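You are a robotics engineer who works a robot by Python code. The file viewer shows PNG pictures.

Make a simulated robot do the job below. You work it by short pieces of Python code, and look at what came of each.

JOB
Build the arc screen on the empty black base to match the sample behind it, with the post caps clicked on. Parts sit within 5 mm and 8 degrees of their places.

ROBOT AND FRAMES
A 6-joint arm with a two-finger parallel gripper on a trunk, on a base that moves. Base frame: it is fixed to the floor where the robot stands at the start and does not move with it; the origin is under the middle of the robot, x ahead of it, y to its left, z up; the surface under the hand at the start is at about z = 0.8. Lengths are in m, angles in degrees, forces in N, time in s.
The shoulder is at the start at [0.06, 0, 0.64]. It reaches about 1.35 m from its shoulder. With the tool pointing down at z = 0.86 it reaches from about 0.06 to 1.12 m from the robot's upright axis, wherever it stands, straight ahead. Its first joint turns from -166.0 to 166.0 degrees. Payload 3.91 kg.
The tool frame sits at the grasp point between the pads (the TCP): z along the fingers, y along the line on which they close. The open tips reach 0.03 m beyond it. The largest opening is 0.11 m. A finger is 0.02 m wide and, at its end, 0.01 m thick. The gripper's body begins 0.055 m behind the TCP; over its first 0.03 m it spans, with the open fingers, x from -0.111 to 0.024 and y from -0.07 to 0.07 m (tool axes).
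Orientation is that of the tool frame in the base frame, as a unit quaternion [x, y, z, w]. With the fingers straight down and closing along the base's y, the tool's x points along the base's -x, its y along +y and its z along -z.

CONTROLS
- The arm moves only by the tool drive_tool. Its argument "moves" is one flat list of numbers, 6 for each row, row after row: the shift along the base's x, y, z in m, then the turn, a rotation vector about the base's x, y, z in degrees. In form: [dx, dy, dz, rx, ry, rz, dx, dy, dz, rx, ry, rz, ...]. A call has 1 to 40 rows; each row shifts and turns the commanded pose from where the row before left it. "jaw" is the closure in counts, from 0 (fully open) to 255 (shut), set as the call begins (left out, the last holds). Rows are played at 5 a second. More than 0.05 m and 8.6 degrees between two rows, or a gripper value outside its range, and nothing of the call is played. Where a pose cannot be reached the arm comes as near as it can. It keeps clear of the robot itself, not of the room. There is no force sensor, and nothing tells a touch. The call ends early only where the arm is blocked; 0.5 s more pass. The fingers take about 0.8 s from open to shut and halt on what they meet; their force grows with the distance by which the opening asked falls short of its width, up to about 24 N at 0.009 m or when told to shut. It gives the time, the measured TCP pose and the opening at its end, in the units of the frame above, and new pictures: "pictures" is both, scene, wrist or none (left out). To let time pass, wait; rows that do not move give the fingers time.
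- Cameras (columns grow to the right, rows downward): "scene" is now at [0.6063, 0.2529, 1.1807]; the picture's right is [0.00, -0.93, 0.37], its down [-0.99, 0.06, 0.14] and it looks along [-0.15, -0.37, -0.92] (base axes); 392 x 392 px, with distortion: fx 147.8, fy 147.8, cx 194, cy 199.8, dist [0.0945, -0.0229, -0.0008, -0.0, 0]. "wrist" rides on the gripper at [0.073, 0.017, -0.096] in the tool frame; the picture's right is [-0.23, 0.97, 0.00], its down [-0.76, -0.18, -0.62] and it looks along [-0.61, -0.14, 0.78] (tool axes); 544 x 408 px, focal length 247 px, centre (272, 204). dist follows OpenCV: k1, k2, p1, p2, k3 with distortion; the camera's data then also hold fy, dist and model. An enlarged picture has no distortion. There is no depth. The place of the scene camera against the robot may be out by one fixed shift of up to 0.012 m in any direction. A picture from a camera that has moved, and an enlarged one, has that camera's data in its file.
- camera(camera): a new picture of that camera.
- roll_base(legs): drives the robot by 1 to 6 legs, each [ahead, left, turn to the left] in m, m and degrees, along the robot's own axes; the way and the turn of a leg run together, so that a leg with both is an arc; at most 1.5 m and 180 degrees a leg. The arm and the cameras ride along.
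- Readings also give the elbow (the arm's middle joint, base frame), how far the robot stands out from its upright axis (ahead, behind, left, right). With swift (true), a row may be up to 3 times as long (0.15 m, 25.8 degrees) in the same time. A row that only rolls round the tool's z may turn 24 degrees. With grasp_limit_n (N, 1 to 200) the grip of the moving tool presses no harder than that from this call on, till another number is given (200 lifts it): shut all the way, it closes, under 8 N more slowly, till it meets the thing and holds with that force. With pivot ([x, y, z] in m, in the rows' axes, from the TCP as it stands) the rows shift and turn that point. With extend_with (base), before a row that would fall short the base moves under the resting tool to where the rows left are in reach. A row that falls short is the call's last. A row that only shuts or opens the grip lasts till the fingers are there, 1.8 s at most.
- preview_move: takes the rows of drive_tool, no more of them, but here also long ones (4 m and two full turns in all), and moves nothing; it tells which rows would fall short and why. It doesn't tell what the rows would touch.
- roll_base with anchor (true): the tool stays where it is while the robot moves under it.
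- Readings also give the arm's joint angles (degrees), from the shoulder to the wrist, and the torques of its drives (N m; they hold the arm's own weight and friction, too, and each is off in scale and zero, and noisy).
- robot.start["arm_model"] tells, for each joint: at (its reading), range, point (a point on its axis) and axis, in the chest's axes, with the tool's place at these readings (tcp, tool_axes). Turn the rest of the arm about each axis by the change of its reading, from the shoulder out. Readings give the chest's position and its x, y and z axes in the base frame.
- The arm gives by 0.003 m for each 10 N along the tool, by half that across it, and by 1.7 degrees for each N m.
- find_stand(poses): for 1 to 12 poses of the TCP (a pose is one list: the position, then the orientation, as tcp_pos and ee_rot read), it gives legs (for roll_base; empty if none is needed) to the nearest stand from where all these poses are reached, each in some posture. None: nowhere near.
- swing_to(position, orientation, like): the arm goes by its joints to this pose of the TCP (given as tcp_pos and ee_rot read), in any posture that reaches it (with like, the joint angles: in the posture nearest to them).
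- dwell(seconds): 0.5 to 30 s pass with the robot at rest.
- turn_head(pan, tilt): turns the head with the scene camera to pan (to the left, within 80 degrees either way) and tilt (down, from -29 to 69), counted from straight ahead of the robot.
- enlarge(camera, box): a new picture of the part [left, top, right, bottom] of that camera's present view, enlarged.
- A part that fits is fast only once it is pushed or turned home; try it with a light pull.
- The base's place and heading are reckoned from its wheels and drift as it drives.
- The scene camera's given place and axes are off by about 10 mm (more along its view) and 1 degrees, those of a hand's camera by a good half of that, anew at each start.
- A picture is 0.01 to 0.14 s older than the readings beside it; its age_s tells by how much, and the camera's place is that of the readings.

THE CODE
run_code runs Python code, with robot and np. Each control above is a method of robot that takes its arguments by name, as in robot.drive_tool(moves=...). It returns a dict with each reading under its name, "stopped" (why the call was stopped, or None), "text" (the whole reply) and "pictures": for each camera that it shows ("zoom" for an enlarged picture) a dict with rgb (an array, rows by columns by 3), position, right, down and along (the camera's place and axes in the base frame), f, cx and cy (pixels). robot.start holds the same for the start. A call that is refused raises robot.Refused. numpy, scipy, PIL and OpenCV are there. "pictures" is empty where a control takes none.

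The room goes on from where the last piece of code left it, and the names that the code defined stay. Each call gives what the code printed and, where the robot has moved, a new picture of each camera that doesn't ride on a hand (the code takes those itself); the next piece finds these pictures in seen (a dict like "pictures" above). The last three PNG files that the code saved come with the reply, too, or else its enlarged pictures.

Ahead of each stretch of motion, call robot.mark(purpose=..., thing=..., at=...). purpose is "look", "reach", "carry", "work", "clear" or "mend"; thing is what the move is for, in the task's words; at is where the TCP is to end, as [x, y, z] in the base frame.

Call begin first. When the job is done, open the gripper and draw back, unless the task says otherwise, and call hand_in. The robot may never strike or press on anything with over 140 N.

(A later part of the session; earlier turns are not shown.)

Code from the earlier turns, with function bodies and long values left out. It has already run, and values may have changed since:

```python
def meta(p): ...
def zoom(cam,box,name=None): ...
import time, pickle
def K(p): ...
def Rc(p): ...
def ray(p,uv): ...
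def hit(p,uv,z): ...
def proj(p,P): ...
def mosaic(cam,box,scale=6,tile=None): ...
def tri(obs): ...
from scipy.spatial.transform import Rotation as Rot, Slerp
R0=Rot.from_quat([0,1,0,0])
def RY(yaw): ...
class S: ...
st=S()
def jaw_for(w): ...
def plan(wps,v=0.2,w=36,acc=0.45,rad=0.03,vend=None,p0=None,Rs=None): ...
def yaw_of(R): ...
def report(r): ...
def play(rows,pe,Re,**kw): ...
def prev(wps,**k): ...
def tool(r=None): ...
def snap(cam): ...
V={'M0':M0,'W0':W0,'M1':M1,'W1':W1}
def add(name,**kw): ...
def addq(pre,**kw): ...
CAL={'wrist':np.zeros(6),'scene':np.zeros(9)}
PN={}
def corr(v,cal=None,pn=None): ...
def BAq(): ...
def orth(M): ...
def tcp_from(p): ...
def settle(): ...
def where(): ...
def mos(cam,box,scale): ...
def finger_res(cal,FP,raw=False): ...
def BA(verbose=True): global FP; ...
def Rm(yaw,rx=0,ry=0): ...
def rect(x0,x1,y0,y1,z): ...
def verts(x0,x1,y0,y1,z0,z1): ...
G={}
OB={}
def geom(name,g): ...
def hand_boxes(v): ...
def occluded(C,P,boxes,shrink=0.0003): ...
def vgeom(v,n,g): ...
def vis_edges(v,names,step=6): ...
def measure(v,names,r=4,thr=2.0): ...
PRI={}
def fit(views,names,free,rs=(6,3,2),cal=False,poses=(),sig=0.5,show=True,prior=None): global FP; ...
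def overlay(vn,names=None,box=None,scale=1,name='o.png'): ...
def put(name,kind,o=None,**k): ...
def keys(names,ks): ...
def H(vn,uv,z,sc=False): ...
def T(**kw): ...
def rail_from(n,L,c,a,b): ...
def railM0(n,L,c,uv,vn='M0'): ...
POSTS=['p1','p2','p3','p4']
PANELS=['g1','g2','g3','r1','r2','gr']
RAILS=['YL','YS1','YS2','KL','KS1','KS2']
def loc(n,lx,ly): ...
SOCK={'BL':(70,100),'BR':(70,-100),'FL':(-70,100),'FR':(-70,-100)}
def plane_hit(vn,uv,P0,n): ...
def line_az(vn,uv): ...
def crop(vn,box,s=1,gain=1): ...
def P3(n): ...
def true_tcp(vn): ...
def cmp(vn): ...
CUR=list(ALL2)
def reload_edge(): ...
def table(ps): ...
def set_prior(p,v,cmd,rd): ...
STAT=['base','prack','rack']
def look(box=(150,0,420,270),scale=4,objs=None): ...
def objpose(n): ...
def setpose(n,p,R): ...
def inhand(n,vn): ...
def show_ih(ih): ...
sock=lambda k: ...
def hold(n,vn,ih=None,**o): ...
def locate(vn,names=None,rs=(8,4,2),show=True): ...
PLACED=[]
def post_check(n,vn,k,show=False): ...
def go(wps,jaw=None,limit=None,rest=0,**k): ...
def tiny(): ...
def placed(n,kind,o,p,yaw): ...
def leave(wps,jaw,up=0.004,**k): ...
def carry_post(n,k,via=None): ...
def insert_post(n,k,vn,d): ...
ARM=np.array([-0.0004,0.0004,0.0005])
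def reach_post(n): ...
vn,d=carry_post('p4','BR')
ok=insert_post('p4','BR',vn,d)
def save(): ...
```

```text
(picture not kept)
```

```python
G.update({'panel.hg':59,'panel.hc':79,'panel.S':128,'panel.L':188,'panel.t':4.0,'cap.r':14,'cap.h':14})
CAPS=['c1','c2','c3','c4']
for n,p in zip(CAPS,[(359.3,172.5),(285,179.3),(271,256),(809.5,6.3)]): put(n,'cap',x=p[0],y=p[1],z=812); CUR.append(n)
for k in SOCK: put('sc'+k,'cap',x=G['s'+k+'.x']+0.8,y=G['s'+k+'.y']+0.5,z=1009); CUR.append('sc'+k)
def bx(b,t,R): return (t+R@np.array([b[0]+b[1],b[2]+b[3],b[4]+b[5]])/2000,R,np.array([b[1]-b[0],b[3]-b[2],b[5]-b[4]])/2000)
Rw=Rm(12.3); Z3=np.zeros(3)
ROOM={'backwall':bx((852,900,-700,1200,0,2000),Z3,Rw),'rightwall':bx((-200,900,-640,-589,0,2000),Z3,Rw),'table':bx((180,832,-562,1200,700,799),Z3,Rw)}
HEAD={'-':(-131,-50,-92,30,-185,-74),'+':(-131,-50,-30,92,-185,-74)}
st.head='-'
def hand_local(op):
    o=op/2*1000; B={'palm':(-24,24,-max(55,o+25),max(55,o+25),-76,-55),'body':(-34,34,-60,60,-150,-76),'wrist':(-50,50,-50,50,-260,-150),'wcam':(34,102,-15,42,-135,-80),'head':HEAD[st.head]}
    for s in(1,-1):
        B['tip%+d'%s]=(-10,10,*sorted((s*o,s*(o+11))),0,30); B['fin%+d'%s]=(-11,11,*sorted((s*o,s*(o+17))),-55,0)
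    return {k:bx(b,Z3,np.eye(3)) for k,b in B.items()}
def bpts(b,step=0.006):
    c,R,h=b; out=[]
    for ax in range(3):
        s=np.linspace(-h[ax],h[ax],int(min(60,max(2,2*h[ax]/step+1))))
        for s1 in(1,-1):
            for s2 in(1,-1):
                p=np.zeros((len(s),3)); p[:,ax]=s; p[:,(ax+1)%3]=s1*h[(ax+1)%3]; p[:,(ax+2)%3]=s2*h[(ax+2)%3]; out.append(p)
    return np.concatenate(out)@R.T+c
def sd(P,b):
    q=np.abs((P-b[0])@b[1])-b[2]; return (np.linalg.norm(np.maximum(q,0),axis=1)+np.minimum(q.max(1),0)).min()
def check(wps,op,skip=(),held=None,p0=None,Rs=None,lim=0.02,**k):
    rows,pe,Re=plan(wps,p0=p0,Rs=Rs,**k); p=(st.p if p0 is None else np.array(p0)).copy(); R=st.R if Rs is None else Rs
    HB=hand_local(op)
    if held:
        n,ih=held; p_,R_=objpose(n); Rr=(ih[1]*R_.inv()).as_matrix()
        for i,(c,Rb,h) in enumerate(geom(n,G)[1]): HB['held%d'%i]=(ih[0]+Rr@(c-p_),Rr@Rb,h)
    HP={k_:bpts(b) for k_,b in HB.items()}
    SB=[(n,b) for n in CUR if n not in skip and (not held or n!=held[0]) for b in geom(n,G)[1]]+list(ROOM.items()); SP=[bpts(b) for n,b in SB]
    best={}
    for ri,row in enumerate(rows):
        for half in range(3):
            p=p+row[:3]/3; R=Rot.from_rotvec(row[3:]/3,degrees=True)*R; M=R.as_matrix()
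            for hk,(c,Rb,h) in HB.items():
                hb=(p+M@c,M@Rb,h); hp=None
                for (n,b),sp in zip(SB,SP):
                    if sd(hb[0][None],b)>np.linalg.norm(h)+lim: continue
                    if hp is None: hp=HP[hk]@M.T+p
                    d=min(sd(hp,b),sd(sp,hb)); key=(hk.rstrip('0123456789+-'),n)
                    if d<lim and d<best.get(key,(9,))[0]: best[key]=(d,ri)
    print(len(rows),'rows;',', '.join('%s/%s %.1f@%d'%(k_[0],k_[1],v[0]*1000,v[1]) for k_,v in sorted(best.items(),key=lambda kv:kv[1][0])))
def grasp_pose(n,yaw,delta,depth):
    R=RY(yaw); return P3(n)+R.apply([delta,0,0])+[0,0,0.03-depth],R
gp,gR=grasp_pose('g1',G['g1.yaw'],0.012,0.013); print(gp)
mid=([0.462,-0.03,1.062],RY(58))
check([(np.r_[st.p[:2],1.058],None),mid,(np.r_[gp[:2],1.03],RY(98)),(np.r_[gp[:2],0.96],gR),(gp,gR)],0.05,skip=['BR'],lim=0.04)
```

```text
[0.5023 0.0776 0.88  ]
21 rows; tip/g2 14.1@20, fin/g2 19.2@20, tip/g1 23.0@20, tip/rack 26.5@20, fin/g1 28.6@20, body/BL 29.5@18, palm/BL 35.2@17
at 56 s; pictures: none, as the robot has not moved
```

```python
robot.mark(purpose='reach',thing='first grey panel',at=list(map(float,gp)))
r=leave([(np.r_[st.p[:2],1.058],None,0.15),mid],jaw_for(0.05),rad=0.02)
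vn=look((0,0,544,300)); locate(vn); VM=vn
_=overlay(vn,box=[0,0,2176,1100],scale=0.6)
```

```text
t 59.3 tcp [ 0.4613 -0.0314  1.0626] err mm [-0.7 -1.4  0.6] yaw 58.05 rot err [ 0.06 -0.1   0.05] open 0.05 stop None
W29:175/0.69

pose 29 [ 1.03  2.79 -0.36] [-0.306  0.193  0.041]
W29 true [ 462.3  -29.3 1063.4] err [0.3 0.7 1.4] yaw 58.05 rot err [-0.13  0.05  0.05] tilt [-0.13  0.05]
at 59 s; pictures: scene, o.png
```

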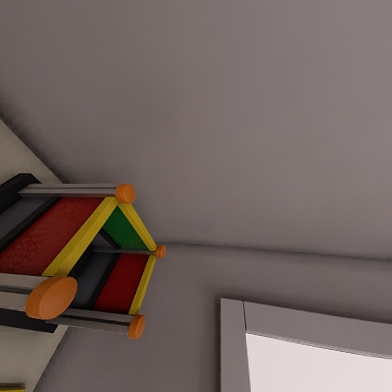

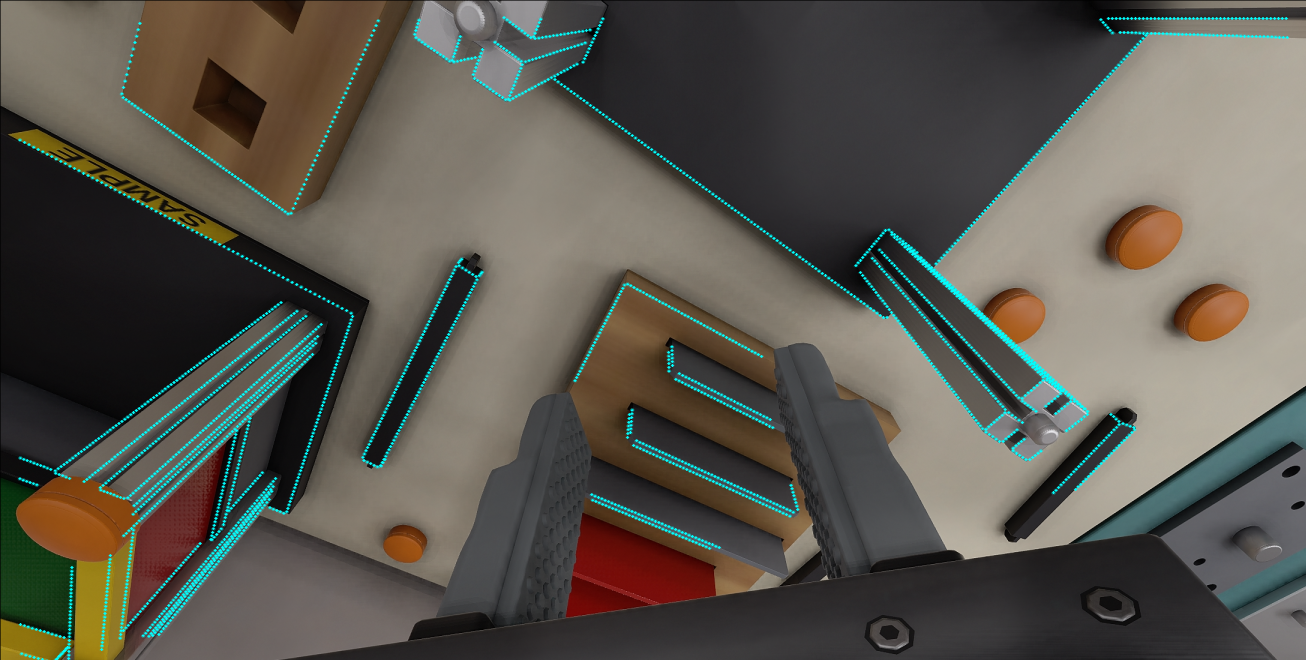

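```python
wp=[(np.r_[gp[:2],1.02],RY(100)),(np.r_[gp[:2],0.94],gR),(gp,gR,0.1)]
check(wp,0.028,lim=0.03)
r=go(wp,jaw=jaw_for(0.028),rest=2)
vn=look((0,0,544,300)); locate(vn)
_=overlay(vn,box=[300,0,1900,1150],scale=0.7)
```

```text
13 rows; tip/g1 12.0@12, fin/g1 20.8@12, tip/g2 25.1@12, fin/g2 25.9@12, tip/rack 26.5@12, body/BL 29.5@10
t 63.2 tcp [0.5016 0.0767 0.8805] err mm [-0.7 -0.9  0.5] yaw 106.42 rot err [-0.21  0.3   0.04] open 0.0278 stop None
W30:96/0.63

pose 30 [ 1.6   2.28 -1.13] [ 0.037  0.049 -0.03 ]
W30 true [502.   77.9 880.2] err [-0.3  0.3  0.2] yaw 106.29 rot err [-0.2   0.34 -0.09] tilt [-0.2   0.34]
at 63 s; pictures: scene, o.png
```

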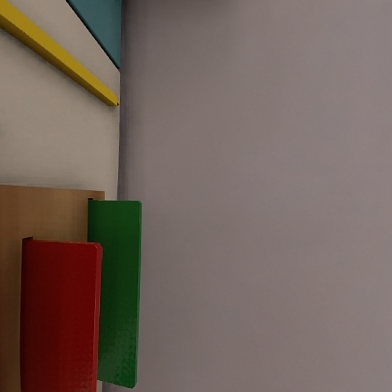

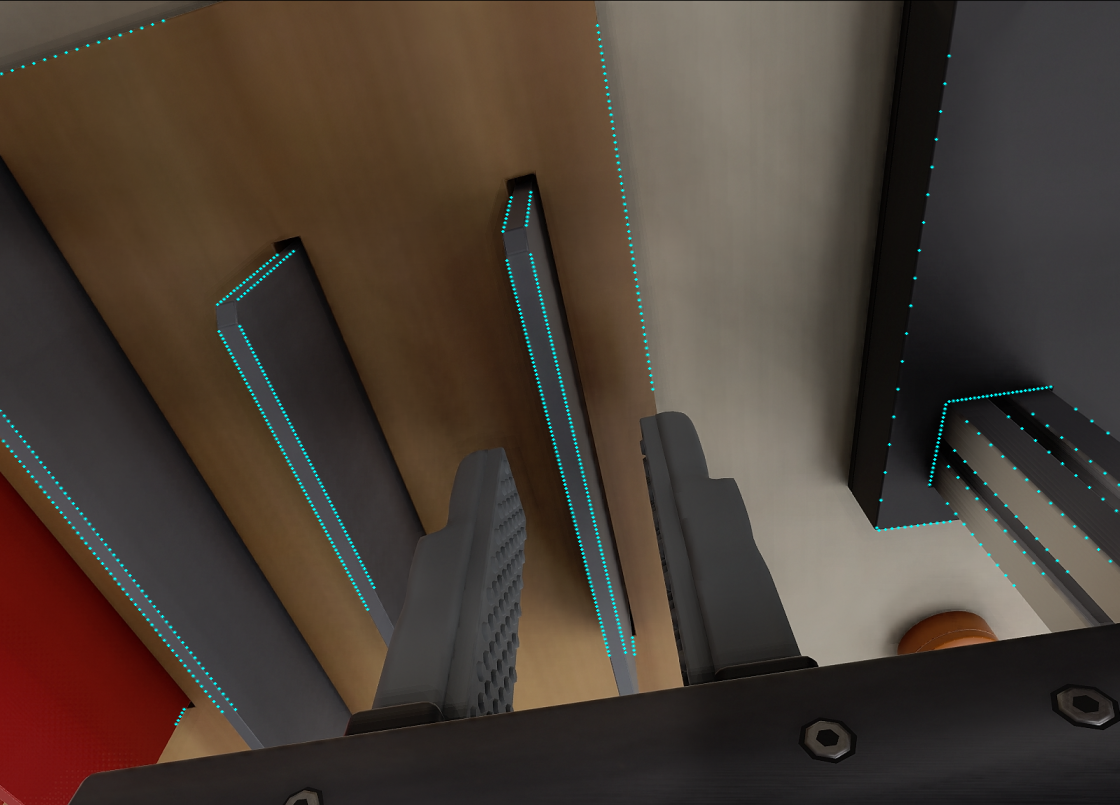

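```python
src=open('edge.py').read().replace("""        B+=[(-L,L,-t,t,-H+c,-c),(-L+c,L-c,-t,t,-H,0)]""","""        for sx in(1,-1):
            E+=[((sx*(L-c),-t,0),(sx*(L-c),t,0)),((sx*L,-t,-c),(sx*L,t,-c))]
            if o.get('bottom'): E+=[((sx*L,-t,-H+c),(sx*L,t,-H+c))]
        B+=[(-L,L,-t,t,-H+c,-c),(-L+c,L-c,-t,t,-H,0),(-L+c/2,L-c/2,-t,t,-H+c/2,-c/2)]""")
open('edge.py','w').write(src); reload_edge(); G['panel.c']=4
SP4=['BL','BR','FL','FR']
for k in SP4:
    p=sock(k)*1000; PRI.update({k+'.x':(p[0],0.6),k+'.y':(p[1],0.6),k+'.yaw':(G['base.yaw'],0.5),k+'.z':(993.4,0.3),k+'.rx':(0,0.08),k+'.ry':(0,0.08)})
for n in PANELS: PRI[n+'.rx']=(0,0.7)
VS=['M0','M1','M3','W0','W1','W4','W11','W14','W17','W18','W21','W22','W25','W26','W29','W30']
t0=time.time()
ms=fit(VS,STAT+POSTS+PANELS+RAILS+SP4,keys(['base'],'x y z yaw')+keys(['prack','rack'],'x y z yaw')+keys(POSTS,'x y z')+keys(PANELS,'x y z yaw')+['panel.c']+keys(RAILS,'x y z')+keys(['BL','BR'],'x y z yaw rx ry'),rs=(3,),cal=True,poses=sorted({V[n]['pose'] for n in VS},key=int),show=True)
print(time.time()-t0); print([ (k,np.round(sock(k)*1000,2)) for k in SP4]); tiny()
```

```text
M0:414/0.50 M1:308/0.42 M3:227/0.35 W0:205/0.63 W1:382/0.46 W4:161/0.34 W11:86/0.50 W14:75/0.48 W17:99/0.75 W18:61/0.40 W21:91/0.87 W22:43/0.27 W25:94/0.54 W26:80/0.36 W29:174/0.54 W30:111/0.57
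base: x=349.53(0.15) y=-34.74(0.15) z=823.70(0.29) yaw=12.45(0.02)
prack: x=488.90(0.18) y=-216.69(0.16) z=834.51(0.30) yaw=3.84(0.03)
rack: x=624.08(0.15) y=125.50(0.18) z=824.44(0.30) yaw=16.32(0.03)
p1: x=399.04(0.18) y=-222.71(0.15) z=994.54(0.30)
p2: x=458.92(0.18) y=-218.84(0.16) z=994.49(0.30)
p3: x=518.82(0.18) y=-214.81(0.16) z=994.53(0.30)
p4: x=578.66(0.18) y=-210.82(0.18) z=994.56(0.30)
g1: x=499.01(0.15) y=88.74(0.16) z=864.21(0.31) yaw=106.39(0.04)
g2: x=549.01(0.15) y=103.28(0.17) z=864.11(0.31) yaw=106.38(0.05)
g3: x=599.06(0.16) y=117.89(0.20) z=863.94(0.31) yaw=106.36(0.05)
r1: x=648.98(0.17) y=132.57(0.19) z=883.90(0.32) yaw=106.46(0.08)
r2: x=699.37(0.18) y=147.47(0.22) z=883.35(0.33) yaw=106.31(0.07)
gr: x=749.60(0.20) y=162.26(0.22) z=883.27(0.40) yaw=106.26(0.05)
panel: c=2.75(0.13)
YL: x=656.18(0.22) y=379.57(0.25) z=813.33(0.40)
YS1: x=522.29(0.22) y=403.86(0.23) z=813.35(0.38)
YS2: x=606.63(0.21) y=-347.71(0.21) z=813.15(0.34)
KL: x=659.26(0.18) y=-71.19(0.18) z=813.30(0.31)
KS1: x=586.01(0.19) y=274.06(0.20) z=813.62(0.36)
KS2: x=387.75(0.20) y=324.81(0.21) z=812.99(0.37)
BL: x=396.47(0.17) y=78.04(0.21) z=993.44(0.25) yaw=12.06(0.17) rx=0.02(0.06) ry=0.04(0.05)
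BR: x=439.00(0.21) y=-117.64(0.16) z=993.35(0.27) yaw=12.60(0.16) rx=0.03(0.06) ry=-0.03(0.07)
pose 0 [0.86 0.77 0.04] [0.075 0.004 0.07 ]
pose 1 [ 0.78  0.18 -0.88] [0.015 0.043 0.081]
pose 4 [ 0.92  0.07 -0.5 ] [-0.144  0.143  0.035]
pose 11 [ 2.38  0.47 -0.27] [-0.075 -0.098 -0.031]
pose 14 [0.99 0.42 0.03] [0.013 0.013 0.028]
pose 17 [ 1.17  0.23 -1.08] [-0.16  -0.031  0.008]
pose 18 [0.97 0.67 0.59] [0.017 0.047 0.061]
pose 21 [ 1.65  0.38 -1.06] [-0.163 -0.063 -0.023]
pose 22 [ 0.68  1.67 -0.01] [-0.221 -0.024 -0.009]
pose 25 [ 0.67  0.3  -0.31] [-0.191  0.051  0.032]
pose 26 [ 1.59  0.39 -1.36] [-0.168  0.035  0.032]
pose 29 [ 0.59  2.16 -0.94] [-0.219  0.007  0.006]
pose 30 [ 1.69  2.34 -1.06] [-0.081 -0.012 -0.017]
wrist [-3.9379  1.8175 -8.5906] [-0.0798 -0.4977 -0.2758] []
scene [-7.2669 -1.2032 -0.0374] [-0.7439  0.3367 -0.3059] [-0.7609  1.0735 -7.3122]
sd wrist [0.1045 0.2126 0.2706]
22.796782732009888
[('BL', array([396.32,  78.  , 823.7 ])), ('BR', array([ 439.44, -117.3 ,  823.7 ])), ('FL', array([259.61,  47.81, 823.7 ])), ('FR', array([ 302.74, -147.48,  823.7 ]))]
at 63 s; pictures: t.png
```

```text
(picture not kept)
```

```python
for k in SP4: PRI[k+'.z']=(994.5,0.2); G[k+'.z']=994.5
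for k in('FL','FR'): G[k+'.x'],G[k+'.y']=sock(k)[:2]*1000
fit(['W29','W30'],['BL','BR'],keys(['BL','BR'],'x y z yaw rx ry'),rs=(3,2))
def bay(a,b):
    """a = near post (camera side), b = far post: centre at post-top level and hand yaw"""
    A,B=P3(a),P3(b); return (A+B)/2,np.degrees(np.arctan2(*(B-A)[1::-1]))
def flat_ih(n,vn):
    ih=inhand(n,vn); e=(R0*ih[1]).as_euler('ZYX',degrees=True); show_ih(ih)
    return (np.array([ih[0][0],-0.00005,ih[0][2]]),R0.inv()*Rot.from_euler('ZYX',[0.1+180*round(e[0]/180),e[1],0.0],degrees=True)),ih[0][1]
def close(dy=0,n=3,**kw):
    sh=st.R.apply([0,dy,0]); return play(np.r_[[np.r_[sh,0,0,0]],np.zeros((n-1,6))],st.p+sh,st.R,jaw=255,**kw)
def height(n): o=OB[n][1]; return (G['panel.'+o['H']] if OB[n][0]=='panel' else 14.0)/1000
def hover_pose(n,a,b,gap=0.005,yawfix=-0.25):
    c,yaw=bay(a,b); ih=st.ih; e=(R0*ih[1]).as_euler('ZYX',degrees=True); flip=180*round(e[0]/180)
    pitch=e[1]*(1 if flip==0 else -1)
    Rt=Rot.from_euler('ZY',[yaw,-pitch],degrees=True)*R0
    tg=c+[0,0,gap+height(n)]-Rt.apply(ih[0])-ARM
    return tg,Rot.from_euler('z',yawfix,degrees=True)*Rt
st.ih,dy=flat_ih('g1',vn); show_ih(st.ih)
ARM=np.array([-0.0004,0.0005,0.0006])
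tg,Rt=hover_pose('g1','FR','BR',yawfix=-0.15); print(tg,yaw_of(Rt))
wp=[(st.p+[0,0,0.03],None,0.06),(st.p+[0,0,0.07],None),([0.492,0.05,1.06],RY(85)),([0.44,-0.03,1.095],RY(50)),(tg+[0.004,0.006,0.016],Rt),(tg,Rt,0.05)]
check(wp,0.004,held=('g1',st.ih),skip=['rack'],lim=0.025)
```

```text
W29:73/0.66 W30:23/2.07
BL: x=396.55(0.05) y=77.51(0.12) z=994.06(0.13) yaw=12.09(0.19) rx=0.15(0.06) ry=-0.03(0.04)
BR: x=438.77(0.05) y=-117.51(0.04) z=994.44(0.18) yaw=12.52(0.16) rx=0.02(0.06) ry=-0.04(0.07)
in hand mm [-11.28  -0.13  16.06] rot [ 0.08 -0.22 -0.49]
in hand mm [-11.28  -0.05  16.06] rot [ 0.1  -0.22 -0.  ]
[ 0.3602 -0.1354  1.074 ] 12.276670182059052
21 rows; held/BR 0.7@20, held/FR 1.9@20, held/table 8.7@0
at 63 s; pictures: none, as the robot has not moved
```

```python
robot.mark(purpose='carry',thing='first grey panel',at=[float(tg[0]),float(tg[1]),0.942])
r=close(dy)
wp=[(st.p+[0,0,0.03],None,0.06),(st.p+[0,0,0.07],None),([0.492,0.05,1.06],RY(85)),([0.44,-0.03,1.098],RY(48)),(tg+[0.0,0.0,0.022],Rt),(tg,Rt,0.04)]
r=go(wp,rest=3); CUR.remove('g1')
vn=look((0,0,544,300)); h=hold('g1',vn); locate(vn); h=hold('g1',vn)
_=overlay(vn,box=[560,0,1500,900],scale=1)
```

```text
t 64.1 tcp [0.501  0.0768 0.8803] err mm [-1.4 -0.9  0.3] yaw 106.26 rot err [-0.3   0.37 -0.12] open 0.0032 stop None
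t 69.2 tcp [ 0.3583 -0.1375  1.0756] err mm [-1.9 -2.1  1.6] yaw 12.52 rot err [0.24 0.15 0.24] open 0.0032 stop None
W31:164/0.70

pose 31 [ 0.9  -0.13  0.88] [ 0.007  0.092 -0.029]
W31 true [ 359.8 -136.2 1074.8] err [-0.4 -0.8  0.8] yaw 12.54 rot err [0.24 0.06 0.26] tilt [0.19 0.28]
at 69 s; pictures: scene, o.png
```

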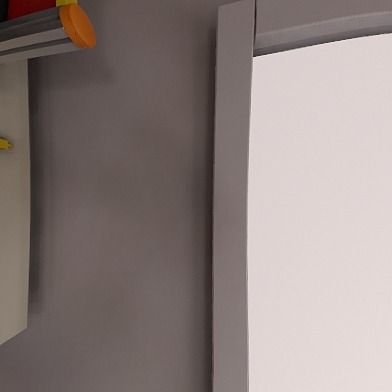

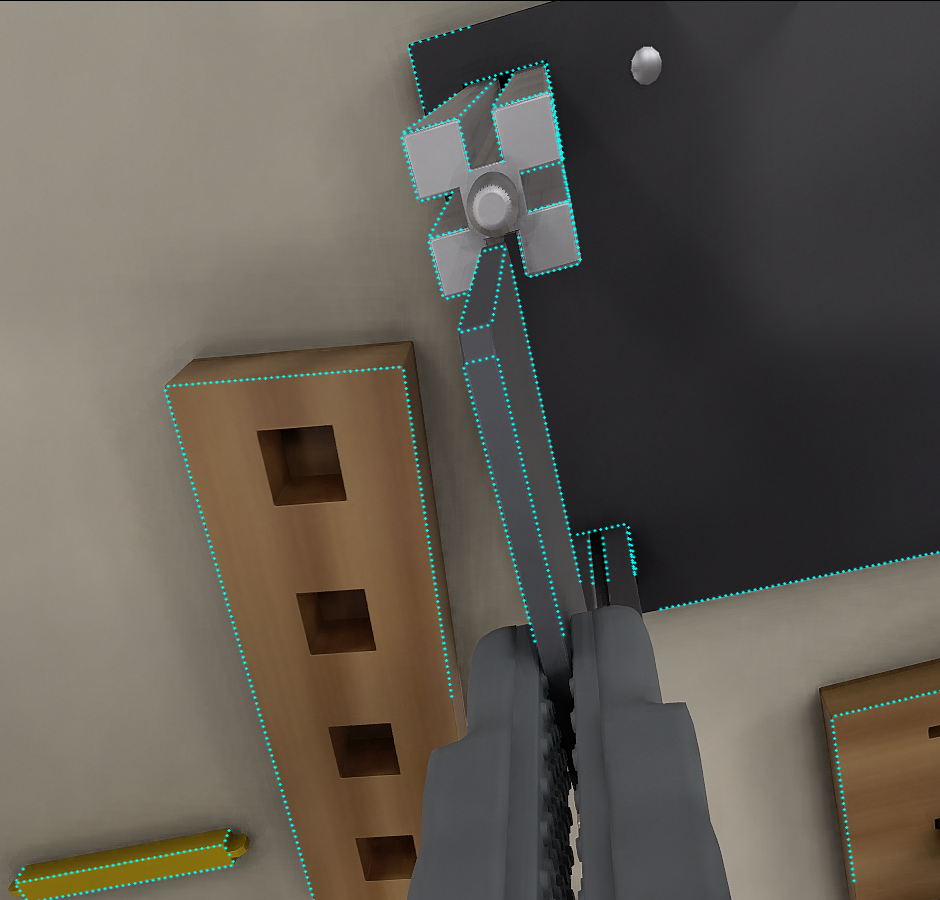

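```python
def bay_check(n,vn,a,b,show=True,refit=True):
    p=V[vn]['pose']; h=hold(n,vn); locate(vn,show=False,rs=(8,4))
    names=[m for m in V[vn]['objs'] if m in STAT+PANELS+RAILS+SP4]
    if refit:
        pr={}
        for k in (a,b): pr.update({k+'.x':(G[k+'.x'],0.35),k+'.y':(G[k+'.y'],0.35),k+'.yaw':(G[k+'.yaw'],0.5)})
        h=hold(n,vn); fit([vn],names,keys([a,b],'x y yaw'),rs=(3,2),poses=[p],prior=pr,show=show)
    cmp(vn); h=hold(n,vn); kind=OB[n][0]
    pr={h+'.'+k:(G[h+'.'+k],s) for k,s in zip('x y z yaw rx ry'.split(),(0.4,0.4,0.3,0.3,0.5,0.7))}
    fit([vn],[h],keys([h],'x y z yaw rx ry'),rs=(5,3,2),prior=pr,show=show)
    ih=inhand(h,vn); show_ih(ih)
    P,R=objpose(h); c,yaw=bay(a,b); Rb=Rm(yaw); L=np.linalg.norm(P3(a)-P3(b))/2-0.006; out=[]
    sgn=np.sign(R.apply([1,0,0])@Rb[:,0])
    for k,s in((a,-1),(b,1)):
        e=P+R.apply([s*sgn*L,0,-height(n)]); Rp=Rm(G[k+'.yaw']+90*round((yaw-G[k+'.yaw'])/90)); slot=P3(k)-s*Rp[:,0]*0.006
        out.append(Rb.T@(e-slot))
    out=np.array(out); print('near',np.round(out[0]*1000,2),'far',np.round(out[1]*1000,2))
    dyaw=np.degrees((out[1,1]-out[0,1])/(2*L)); dp=np.degrees((out[1,2]-out[0,2])/(2*L)); roll=np.degrees(R.apply([0,0,1])@Rb[:,1])
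    print('yaw err %.2f, far end higher by %.2f deg, top leans left %.2f deg'%(dyaw,dp,roll))
    return dict(d=Rb@out.mean(0),dyaw=dyaw,dp=dp,roll=roll,Rb=Rb,c=P+R.apply([0,0,-height(n)]),ih=ih,h=h,out=out)
m=bay_check('g1',vn,'FR','BR')
_=overlay(vn,box=[930,70,1180,400],scale=3)
```

```text
W31 true [ 359.8 -136.2 1074.8] err [-0.4 -0.8  0.9] yaw 12.54 rot err [0.23 0.07 0.27] tilt [0.19 0.29]
W31:158/0.54
FR: x=303.07(0.08) y=-147.39(0.10) yaw=12.45(0.14)
BR: x=438.80(0.35) y=-117.59(0.19) yaw=12.57(0.48)
pose 31 [1.26 0.02 0.88] [-0.009  0.136 -0.003]
W31 true [ 360.1 -136.  1074.8] err [-0.1 -0.7  0.8] yaw 12.57 rot err [0.23 0.1  0.29] tilt [0.18 0.32]
W31:24/0.39
g1h31: x=370.85(0.08) y=-133.70(0.11) z=1058.63(0.29) yaw=12.50(0.12) rx=0.34(0.08) ry=0.38(0.11)
in hand mm [-11.06  -0.11  16.11] rot [-0.07  0.1   0.09]
near [-0.73 -0.94  5.54] far [-0.73 -0.66  4.77]
yaw err 0.13, far end higher by -0.35 deg, top leans left -0.34 deg
at 69 s; pictures: o.png
```

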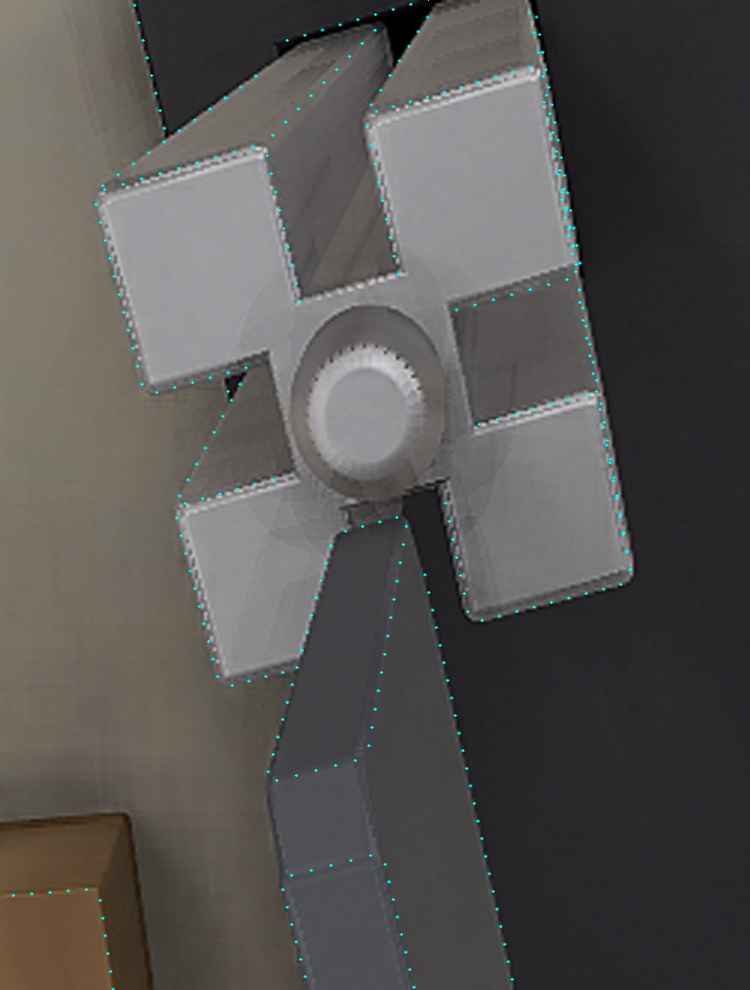

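```python
def corrected(m,rot=(0,0,1)):
    Rb=m['Rb']; rv=rot[0]*m['roll']*Rb[:,0]+rot[1]*m['dp']*Rb[:,1]-rot[2]*m['dyaw']*Rb[:,2]; D=Rot.from_rotvec(rv,degrees=True)
    p=m['c']+D.apply(st.p-m['c'])-np.r_[m['d'][:2],0]
    return p,D*st.R
st.ih=m['ih']
p,R=corrected(m); r=go([(p-[0,0,0.003],R)],v=0.012,rest=1)
vn=look((0,0,544,300)); m=bay_check('g1',vn,'FR','BR',show=False,refit=False)
_=overlay(vn,box=[930,70,1180,400],scale=2)
```

```text
t 70.0 tcp [ 0.3612 -0.1364  1.0721] err mm [ 0.5 -2.   1.1] yaw 12.17 rot err [0.24 0.15 0.02] open 0.0032 stop None
W32 true [ 361.5 -135.  1072. ] err [ 0.8 -0.6  1. ] yaw 12.12 rot err [ 0.19  0.19 -0.03] tilt [0.15 0.41]
W32 true [ 361.5 -135.  1072. ] err [ 0.8 -0.6  1. ] yaw 12.12 rot err [ 0.19  0.19 -0.03] tilt [0.15 0.41]
in hand mm [-11.06  -0.12  16.14] rot [-0.09  0.09  0.1 ]
near [0.75 0.21 2.81] far [ 0.75 -0.53  1.87]
yaw err -0.34, far end higher by -0.42 deg, top leans left -0.33 deg
at 70 s; pictures: scene, o.png
```

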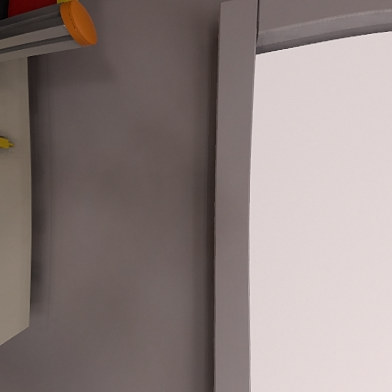

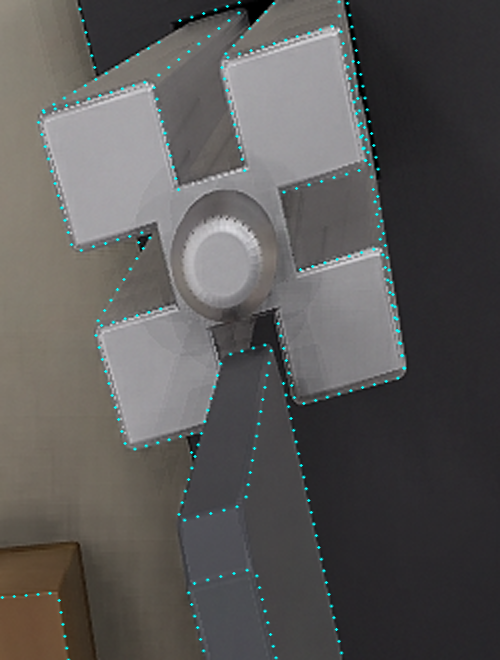

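```python
robot.mark(purpose='work',thing='first grey panel down the right bay',at=[float(st.p[0]),float(st.p[1]),0.942])
m2=dict(m); m2['d']=m['d']*0.7; p,R=corrected(m2,(0,0,0.6))
r=go([(p-[0,0,0.0006],R,0.004),(p-[0,0,0.012],R)],v=0.02,rad=0.0003); print(r['joint torques'])
vn=look((0,0,544,300)); m=bay_check('g1',vn,'FR','BR',show=False,refit=False)
_=overlay(vn,box=[900,70,1200,560],scale=1.5)
```

```text
t 71.1 tcp [ 0.3608 -0.1356  1.0595] err mm [ 0.6 -1.2  0.5] yaw 12.06 rot err [ 0.24  0.15 -0.29] open 0.0032 stop None
[0.2, 0.41, 0.36, -25.26, -0.2, -0.32, 0.18]
W33 true [ 360.9 -134.9 1060. ] err [ 0.7 -0.5  1. ] yaw 12.11 rot err [ 0.2   0.21 -0.25] tilt [0.15 0.43]
W33 true [ 360.9 -134.9 1060. ] err [ 0.7 -0.5  1. ] yaw 12.11 rot err [ 0.2   0.21 -0.25] tilt [0.15 0.43]
in hand mm [-11.11  -0.11  16.14] rot [-0.02 -0.13  0.11]
near [ 0.39  0.39 -9.44] far [ 0.39 -0.24 -9.96]
yaw err -0.28, far end higher by -0.23 deg, top leans left -0.35 deg
at 71 s; pictures: scene, o.png
```

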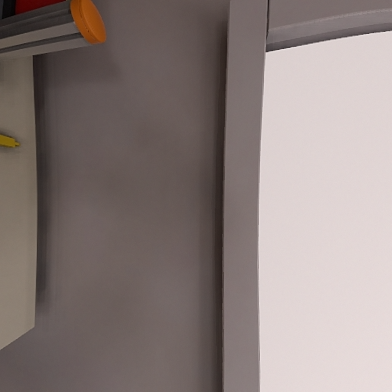

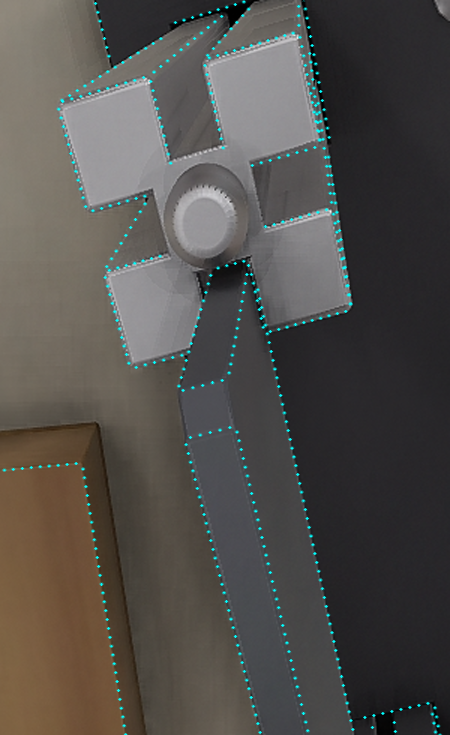

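```python
wp=[(np.r_[st.p[:2]-m['d'][:2]*0.5,0.943],None)]
check(wp,0.02,lim=0.03)
r=go(wp,v=0.08); print(r['joint torques'])
vn=look((100,0,460,300)); locate(vn,show=False); h=hold('g1',vn); fit([vn],[h],keys([h],'x y z ry'),rs=(5,3,2),prior={h+'.'+k:(G[h+'.'+k],1) for k in 'xyz'},show=False); show_ih(inhand(h,vn))
_=overlay(vn,scale=0.6)
```

```text
6 rows; head/BR 12.7@5, wcam/FR 19.2@5, palm/FR 23.1@5, body/FR 25.6@5
t 73.5 tcp [ 0.3598 -0.1359  0.9445] err mm [-0.2 -1.4  1.5] yaw 12.17 rot err [ 0.24  0.15 -0.18] open 0.0032 stop None
[0.06, 0.69, 0.5, -25.74, -0.27, -0.3, 0.25]
W34 true [ 360.3 -134.9  943.4] err [ 0.3 -0.4  0.4] yaw 12.11 rot err [ 0.17 -0.01 -0.25] tilt [0.12 0.21]
in hand mm [-11.06  -0.11  16.11] rot [-0.07  0.1   0.09]
at 74 s; pictures: scene, o.png
```

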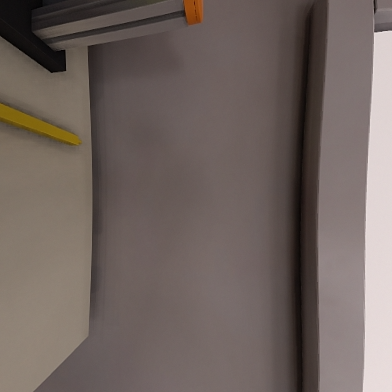

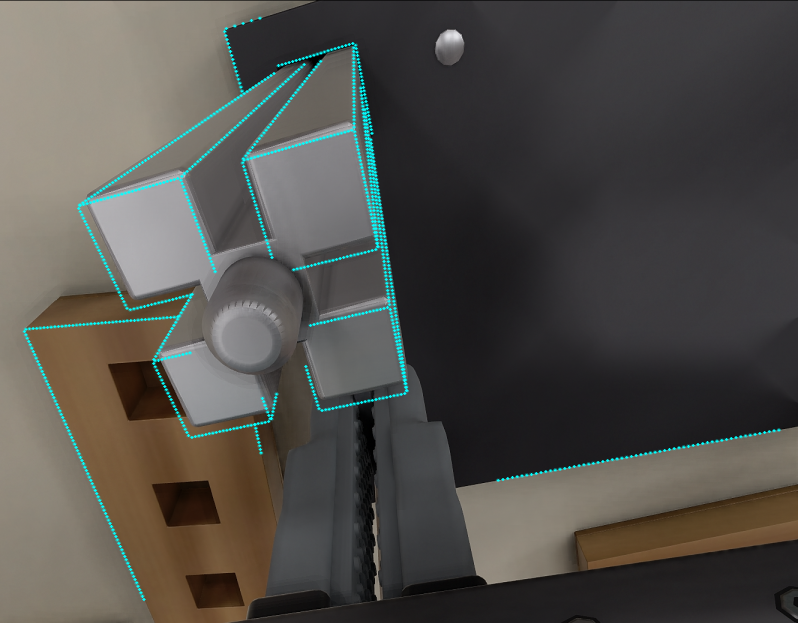

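```python
def release_and(wps,jaw,wait=3,rest=0,**k):
    rows,pe,Re=plan(wps,**k); return play(np.r_[np.zeros((wait,6)),rows,np.zeros((rest,6))],pe,Re,jaw=jaw)
def put_in_bay(n,src_,a,b,ztop):
    c,yaw=bay(a,b); placed(n,OB[src_][0],dict(OB[src_][1]),np.r_[c[:2],ztop/1000],yaw); G[n+'.rx']=G[n+'.ry']=0
def verify(n,vn,free='z ry'):
    locate(vn,[m for m in V[vn]['objs'] if m in STAT+PANELS+RAILS+PLACED and m!=n],show=False); fit([vn],[n],keys([n],free),rs=(8,4,2))
put_in_bay('gR','g1','FR','BR',G['base.z']+59.5)
gp,gR=grasp_pose('g2',G['g2.yaw']+0.1,0.012,0.013)
robot.mark(purpose='clear',thing='first grey panel',at=[0.385,-0.09,1.062])
r=release_and([(np.r_[st.p[:2],1.056],None,0.15),([0.385,-0.09,1.062],RY(28))],jaw_for(0.028),rad=0.02)
vn=look((0,0,544,300)); verify('gR',vn)
_=overlay(vn,['gR','base'],box=[300,0,1700,1100],scale=0.7)
```

```text
t 76.7 tcp [ 0.3846 -0.0919  1.0636] err mm [-0.4 -1.9  1.6] yaw 28.24 rot err [-0.06  0.22  0.24] open 0.0284 stop None
W35 true [ 385.8  -90.3 1062.7] err [ 0.8 -0.3  0.7] yaw 28.12 rot err [-0.04  0.31  0.12] tilt [-0.04  0.31]
W35:10/0.56
gR: z=884.55(0.60) ry=1.63(0.62)
at 77 s; pictures: scene, o.png
```

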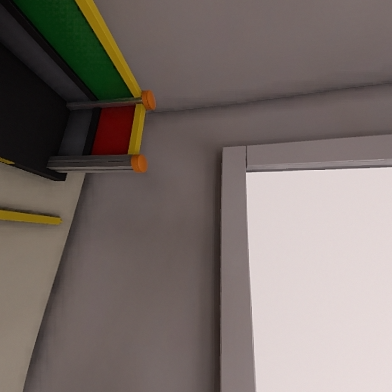

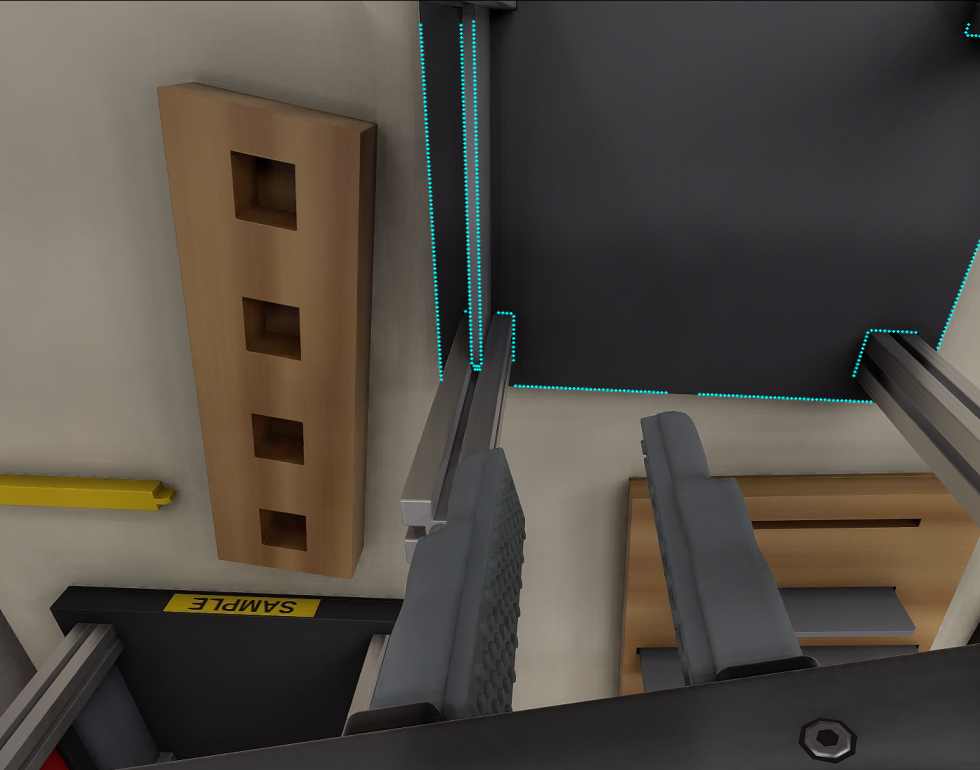

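```python
G['gR.z']=883.3; G['gR.ry']=0
robot.mark(purpose='reach',thing='second grey panel',at=list(map(float,gp)))
wp=[([0.50,0.03,1.055],RY(85)),(np.r_[gp[:2],0.97],gR),(gp,gR,0.1)]
check(wp,0.028,lim=0.03)
r=go(wp,rest=2,rad=0.04)
vn=look((0,0,544,300)); locate(vn); fit([vn],['g2'],keys(['g2'],'x y yaw'),rs=(3,2),prior={'g2.x':(G['g2.x'],.3),'g2.y':(G['g2.y'],.3)})
st.ih,dy=flat_ih('g2',vn); tiny()
ARM=np.array([0.0,-0.0002,0.0007])
tg,Rt=hover_pose('g2','FL','BL',gap=0.0045,yawfix=-0.25); print(tg,yaw_of(Rt))
wp=[(st.p+[0,0,0.03],None,0.06),(st.p+[0,0,0.07],None),([0.52,0.085,1.07],RY(88)),([0.45,0.078,1.10],RY(58)),(tg+[0.0,0.0,0.022],Rt),(tg,Rt,0.04)]
check(wp,0.004,held=('g2',st.ih),skip=['rack'],lim=0.025)
```

```text
18 rows; tip/g2 11.9@17, fin/g2 20.8@17, tip/g3 24.9@17, fin/g3 25.7@17, tip/rack 26.7@17
t 80.7 tcp [0.5531 0.0904 0.8826] err mm [ 0.7 -1.4  1.5] yaw 106.42 rot err [-0.23 -0.12 -0.06] open 0.0284 stop None
W36:98/0.66

pose 36 [ 0.86  1.88 -0.43] [-0.069  0.005  0.011]
W36 true [552.7  92.2 881.2] err [0.2 0.4 0.1] yaw 106.36 rot err [-0.19  0.06 -0.12] tilt [-0.19  0.06]
W36:16/0.64
g2: x=548.96(0.07) y=103.37(0.05) yaw=106.44(0.08)
in hand mm [-11.81   0.37  17.02] rot [ 0.08 -0.16 -0.03]
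[0.3166 0.0604 1.0741] 11.986776650792262
22 rows; held/BL 2.0@21, held/FL 2.1@21, held/table 9.0@0
at 81 s; pictures: scene, t.png
```

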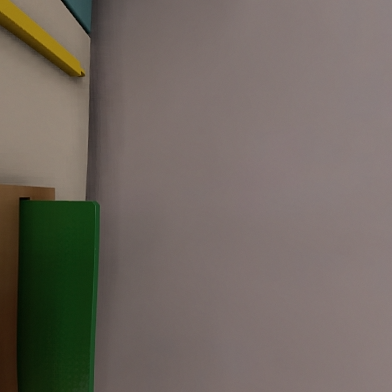

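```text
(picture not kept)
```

```python
src=open('edge.py').read().replace("        if o.get('low'):","        if o.get('vert'): E=[e for e in E if e[0][2]!=e[1][2]]\n        if o.get('low'):")
open('edge.py','w').write(src); reload_edge()
def refit_posts(views,ks):
    for k in ks: OB[k]=('post',{'vert':1}); G[k+'.rx']=G[k+'.ry']=0
    fit(views,ks,keys(ks,'x y yaw'),rs=(3,2))
    for k in ks: OB[k]=('post',{}); print(k,np.round(Rm(G['base.yaw']).T@(P3(k)-sock(k))*1000,2)[:2])
for vs in (['W29'],['W35'],['W29','W30','W31','W35','W36']): refit_posts(vs,['BL','BR'])
tg,Rt=hover_pose('g2','FL','BL',gap=0.0045,yawfix=-0.25); print(tg,yaw_of(Rt))
robot.mark(purpose='carry',thing='second grey panel',at=[float(tg[0]),float(tg[1]),0.943])
r=close(dy)
wp=[(st.p+[0,0,0.03],None,0.06),(st.p+[0,0,0.07],None),([0.52,0.085,1.07],RY(88)),([0.45,0.078,1.10],RY(58)),(tg+[0.0,0.0,0.022],Rt),(tg,Rt,0.04)]
r=go(wp,rest=3); CUR.remove('g2')
vn=look((0,0,544,300)); m=bay_check('g2',vn,'FL','BL')
fit([vn],['gR'],['gR.z','gR.ry'],rs=(6,3,2))
_=overlay(vn,box=[100,0,1500,1000],scale=0.75)
```

```text
W29:30/0.63
BL: x=396.41(0.10) y=77.79(0.51) yaw=12.44(0.48)
BR: x=439.20(0.23) y=-117.59(0.14) yaw=12.48(0.20)
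BL [ 0.05 -0.22]
BR [-0.3  -0.23]
W35:48/0.50
BL: x=396.49(0.18) y=77.69(0.42) yaw=12.11(0.28)
BR: x=439.04(0.42) y=-117.52(0.06) yaw=12.66(0.29)
BL [ 0.1  -0.34]
BR [-0.45 -0.14]
W29:26/0.78 W30:22/1.57 W31:34/0.72 W35:48/0.52 W36:6/1.06
BL: x=396.60(0.03) y=77.87(0.03) yaw=11.79(0.15)
BR: x=439.10(0.10) y=-117.54(0.05) yaw=12.57(0.17)
BL [ 0.25 -0.18]
BR [-0.38 -0.17]
[0.3166 0.0606 1.0741] 12.126430092072356
t 81.7 tcp [0.5532 0.0903 0.8826] err mm [ 1.1 -1.4  1.5] yaw 106.42 rot err [-0.32 -0.05 -0.06] open 0.0031 stop None
t 86.8 tcp [0.3161 0.0584 1.0761] err mm [-0.5 -2.2  2. ] yaw 12.06 rot err [ 0.01  0.07 -0.07] open 0.0031 stop None
W37 true [ 315.9   59.9 1075.7] err [-0.7 -0.7  1.6] yaw 12.03 rot err [-0.    0.14 -0.09] tilt [-0.04  0.3 ]
W37:250/0.64
FL: x=259.97(0.05) y=47.28(0.09) yaw=12.54(0.13)
BL: x=396.65(0.35) y=77.73(0.20) yaw=11.87(0.48)
pose 37 [ 1.03 -0.01  0.03] [0.036 0.165 0.109]
W37 true [ 316.2   59.3 1075.8] err [-0.4 -1.2  1.7] yaw 12.05 rot err [ 0.04  0.19 -0.07] tilt [0.01 0.35]
W37:24/0.21
g2h37: x=327.72(0.08) y=61.85(0.10) z=1058.70(0.29) yaw=12.10(0.10) rx=0.20(0.07) ry=0.45(0.11)
in hand mm [-11.9    0.02  17.07] rot [0.05 0.11 0.12]
near [-1.17  0.22  5.71] far [-1.18 -0.88  5.14]
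yaw err -0.49, far end higher by -0.26 deg, top leans left -0.20 deg
W37:8/0.10
gR: z=884.77(0.13) ry=-0.28(0.24)
at 87 s; pictures: scene, o.png
```

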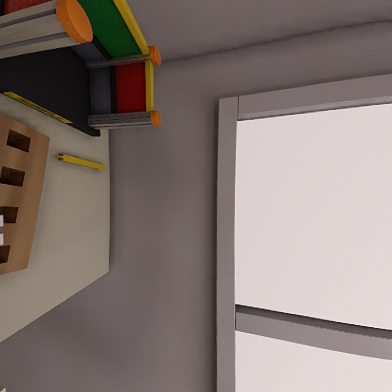

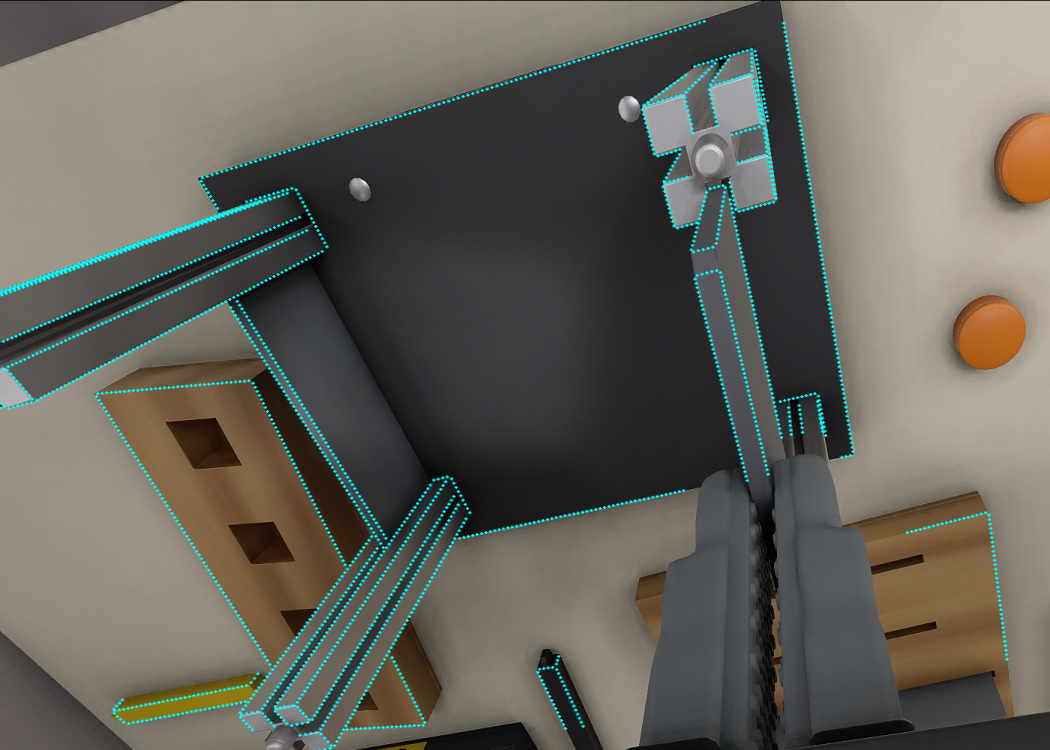

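```python
G['gR.z']=883.8; G['gR.ry']=0; st.ih=m['ih']
m2=dict(m); m2['d']=m['Rb']@(m['Rb'].T@m['d']*[0.7,0.9,1]); p,R=corrected(m2,(0,0,1.15)); r=go([(p-[0,0,0.003],R)],v=0.012,rest=1)
vn=look((0,0,544,300)); m=bay_check('g2',vn,'FL','BL',show=False,refit=False); tiny()
```

```text
t 87.7 tcp [0.3153 0.0585 1.0732] err mm [-2.1 -2.4  2.1] yaw 12.52 rot err [ 0.12  0.08 -0.17] open 0.0031 stop None
W38 true [ 317.3   60.2 1073.4] err [-0.  -0.7  2.2] yaw 12.56 rot err [ 0.07  0.23 -0.13] tilt [0.03 0.39]
W38 true [ 317.3   60.2 1073.4] err [-0.  -0.7  2.2] yaw 12.56 rot err [ 0.07  0.23 -0.13] tilt [0.03 0.39]
in hand mm [-11.93   0.02  17.12] rot [0.05 0.13 0.11]
near [0.07 0.41 3.22] far [0.07 0.46 2.53]
yaw err 0.02, far end higher by -0.31 deg, top leans left -0.23 deg
at 88 s; pictures: scene, t.png
```

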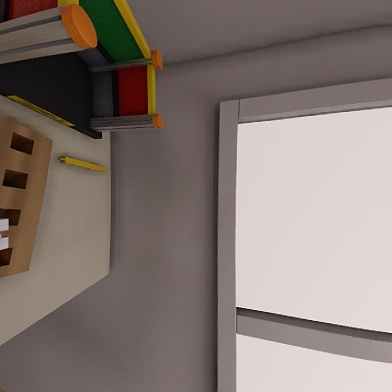

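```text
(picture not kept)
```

```python
def enter(n,m,a,b,depth=0.008,gain=(0.6,0.8),yg=0.6,thing=None):
    robot.mark(purpose='work',thing=(thing or n)+' down its slots',at=[float(st.p[0]),float(st.p[1]),float(st.p[2]-0.012)])
    m2=dict(m); m2['d']=m['Rb']@(m['Rb'].T@m['d']*[gain[0],gain[1],1]); p,R=corrected(m2,(0,0,yg if abs(m['dyaw'])>0.15 else 0))
    r=go([(p-[0,0,0.0006],R,0.004),(p-[0,0,m['d'][2]+depth],R)],v=0.02,rad=0.0003); print(r['joint torques'])
    vn=look((0,0,544,300)); ih0=st.ih; m=bay_check(n,vn,a,b,show=False,refit=False)
    dpos=np.linalg.norm(m['ih'][0]-ih0[0])*1000; drot=np.degrees((m['ih'][1]*ih0[1].inv()).magnitude())
    ok=dpos<0.6 and drot<0.6 and m['out'][:,2].max()<-depth+0.003
    print('slip mm %.2f deg %.2f'%(dpos,drot),'OK' if ok else 'NOT OK'); return ok,m,vn
ok,m,vn=enter('g2',m,'FL','BL',thing='second grey panel')
_=overlay(vn,box=[900,70,1200,560],scale=1)
assert ok
r=go([(np.r_[st.p[:2]-m['d'][:2]*0.5,0.942],None)],v=0.08); print(r['joint torques'])
```

```text
t 89.0 tcp [0.3162 0.0598 1.061 ] err mm [-1.2 -0.8  0.7] yaw 12.52 rot err [ 0.11  0.19 -0.17] open 0.0031 stop None
[-0.24, 6.01, -0.01, -25.02, -0.37, -0.4, 0.22]
W39 true [ 317.    59.8 1062.2] err [-0.4 -0.8  1.9] yaw 12.54 rot err [ 0.08  0.22 -0.15] tilt [0.04 0.38]
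W39 true [ 317.    59.8 1062.2] err [-0.4 -0.8  1.9] yaw 12.54 rot err [ 0.08  0.22 -0.15] tilt [0.04 0.38]
in hand mm [-11.93   0.02  17.13] rot [0.06 0.08 0.1 ]
near [-0.25  0.06 -8.  ] far [-0.26  0.07 -8.56]
yaw err 0.01, far end higher by -0.25 deg, top leans left -0.23 deg
slip mm 0.07 deg 0.03 OK
t 91.4 tcp [0.316  0.0602 0.9429] err mm [-1.5 -0.4  0.9] yaw 12.52 rot err [ 0.12  0.08 -0.17] open 0.0031 stop None
[0.5, 6.42, -0.08, -26.14, -0.27, -0.3, 0.16]
at 91 s; pictures: scene, o.png
```

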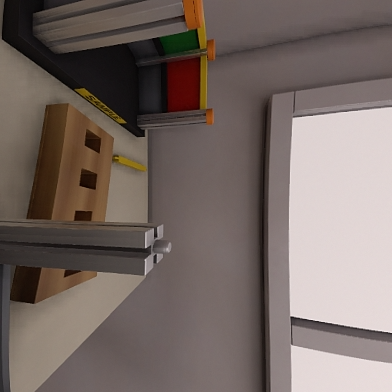

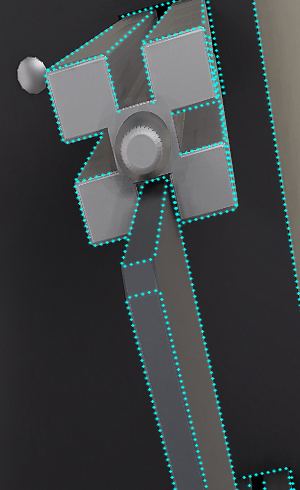

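```python
put_in_bay('gL','g2','FL','BL',883.8)
gp,gR=grasp_pose('g3',G['g3.yaw']+0.1,0.033,0.014)
wp=[(np.r_[st.p[:2],1.058],None,0.15),([0.46,0.075,1.062],RY(62)),(np.r_[gp[:2]-[0.02,0],1.02],RY(102)),(np.r_[gp[:2],0.95],gR),(gp,gR,0.1)]
check(wp,0.028,lim=0.02,rad=0.025)
robot.mark(purpose='reach',thing='long grey panel',at=list(map(float,gp)))
r=release_and(wp,jaw_for(0.028),rest=2,rad=0.025)
def at_part(n):
    vn=look((0,0,544,300)); locate(vn); fit([vn],[n],keys([n],'x y yaw'),rs=(3,2),prior={n+'.x':(G[n+'.x'],.3),n+'.y':(G[n+'.y'],.3)})
    st.ih,dy=flat_ih(n,vn); return vn,dy
vn,dy=at_part('g3'); tiny()
ARM=np.array([0.0,-0.0002,0.001])
tg,Rt=hover_pose('g3','BR','BL',gap=0.0045,yawfix=-0.1); print(tg,yaw_of(Rt))
wp=[(st.p+[0,0,0.03],None,0.06),(st.p+[0,0,0.09],None),([0.54,0.04,1.095],None),(tg+[0.0,0.0,0.022],Rt),(tg,Rt,0.04)]
check(wp,0.004,held=('g3',st.ih),skip=['rack'],lim=0.025)
```

```text
24 rows; tip/g3 11.7@23, head/BL 15.7@0, fin/r1 19.0@23, fin/g3 19.9@23
t 97.5 tcp [0.6092 0.0852 0.8808] err mm [ 0.8 -1.   0.9] yaw 106.83 rot err [-0.05  0.32  0.37] open 0.0283 stop None
W40:80/0.89

pose 40 [ 1.85  1.56 -1.01] [-0.061  0.162  0.04 ]
W40 true [608.9  87.3 878.9] err [ 0.5  1.1 -1. ] yaw 106.76 rot err [-0.07  0.35  0.3 ] tilt [-0.07  0.35]
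W40:16/0.56
g3: x=599.00(0.09) y=117.83(0.04) yaw=106.41(0.07)
in hand mm [-32.06   0.63  15.03] rot [-0.35  0.03  0.47]
[ 0.4246 -0.0511  1.0718] 102.16705194704824
17 rows; held/BL 1.7@16, held/BR 2.1@16, held/table 9.7@0
at 98 s; pictures: scene, t.png
```

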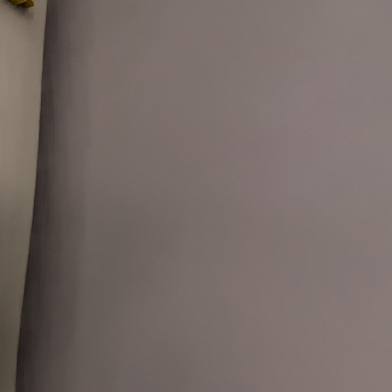

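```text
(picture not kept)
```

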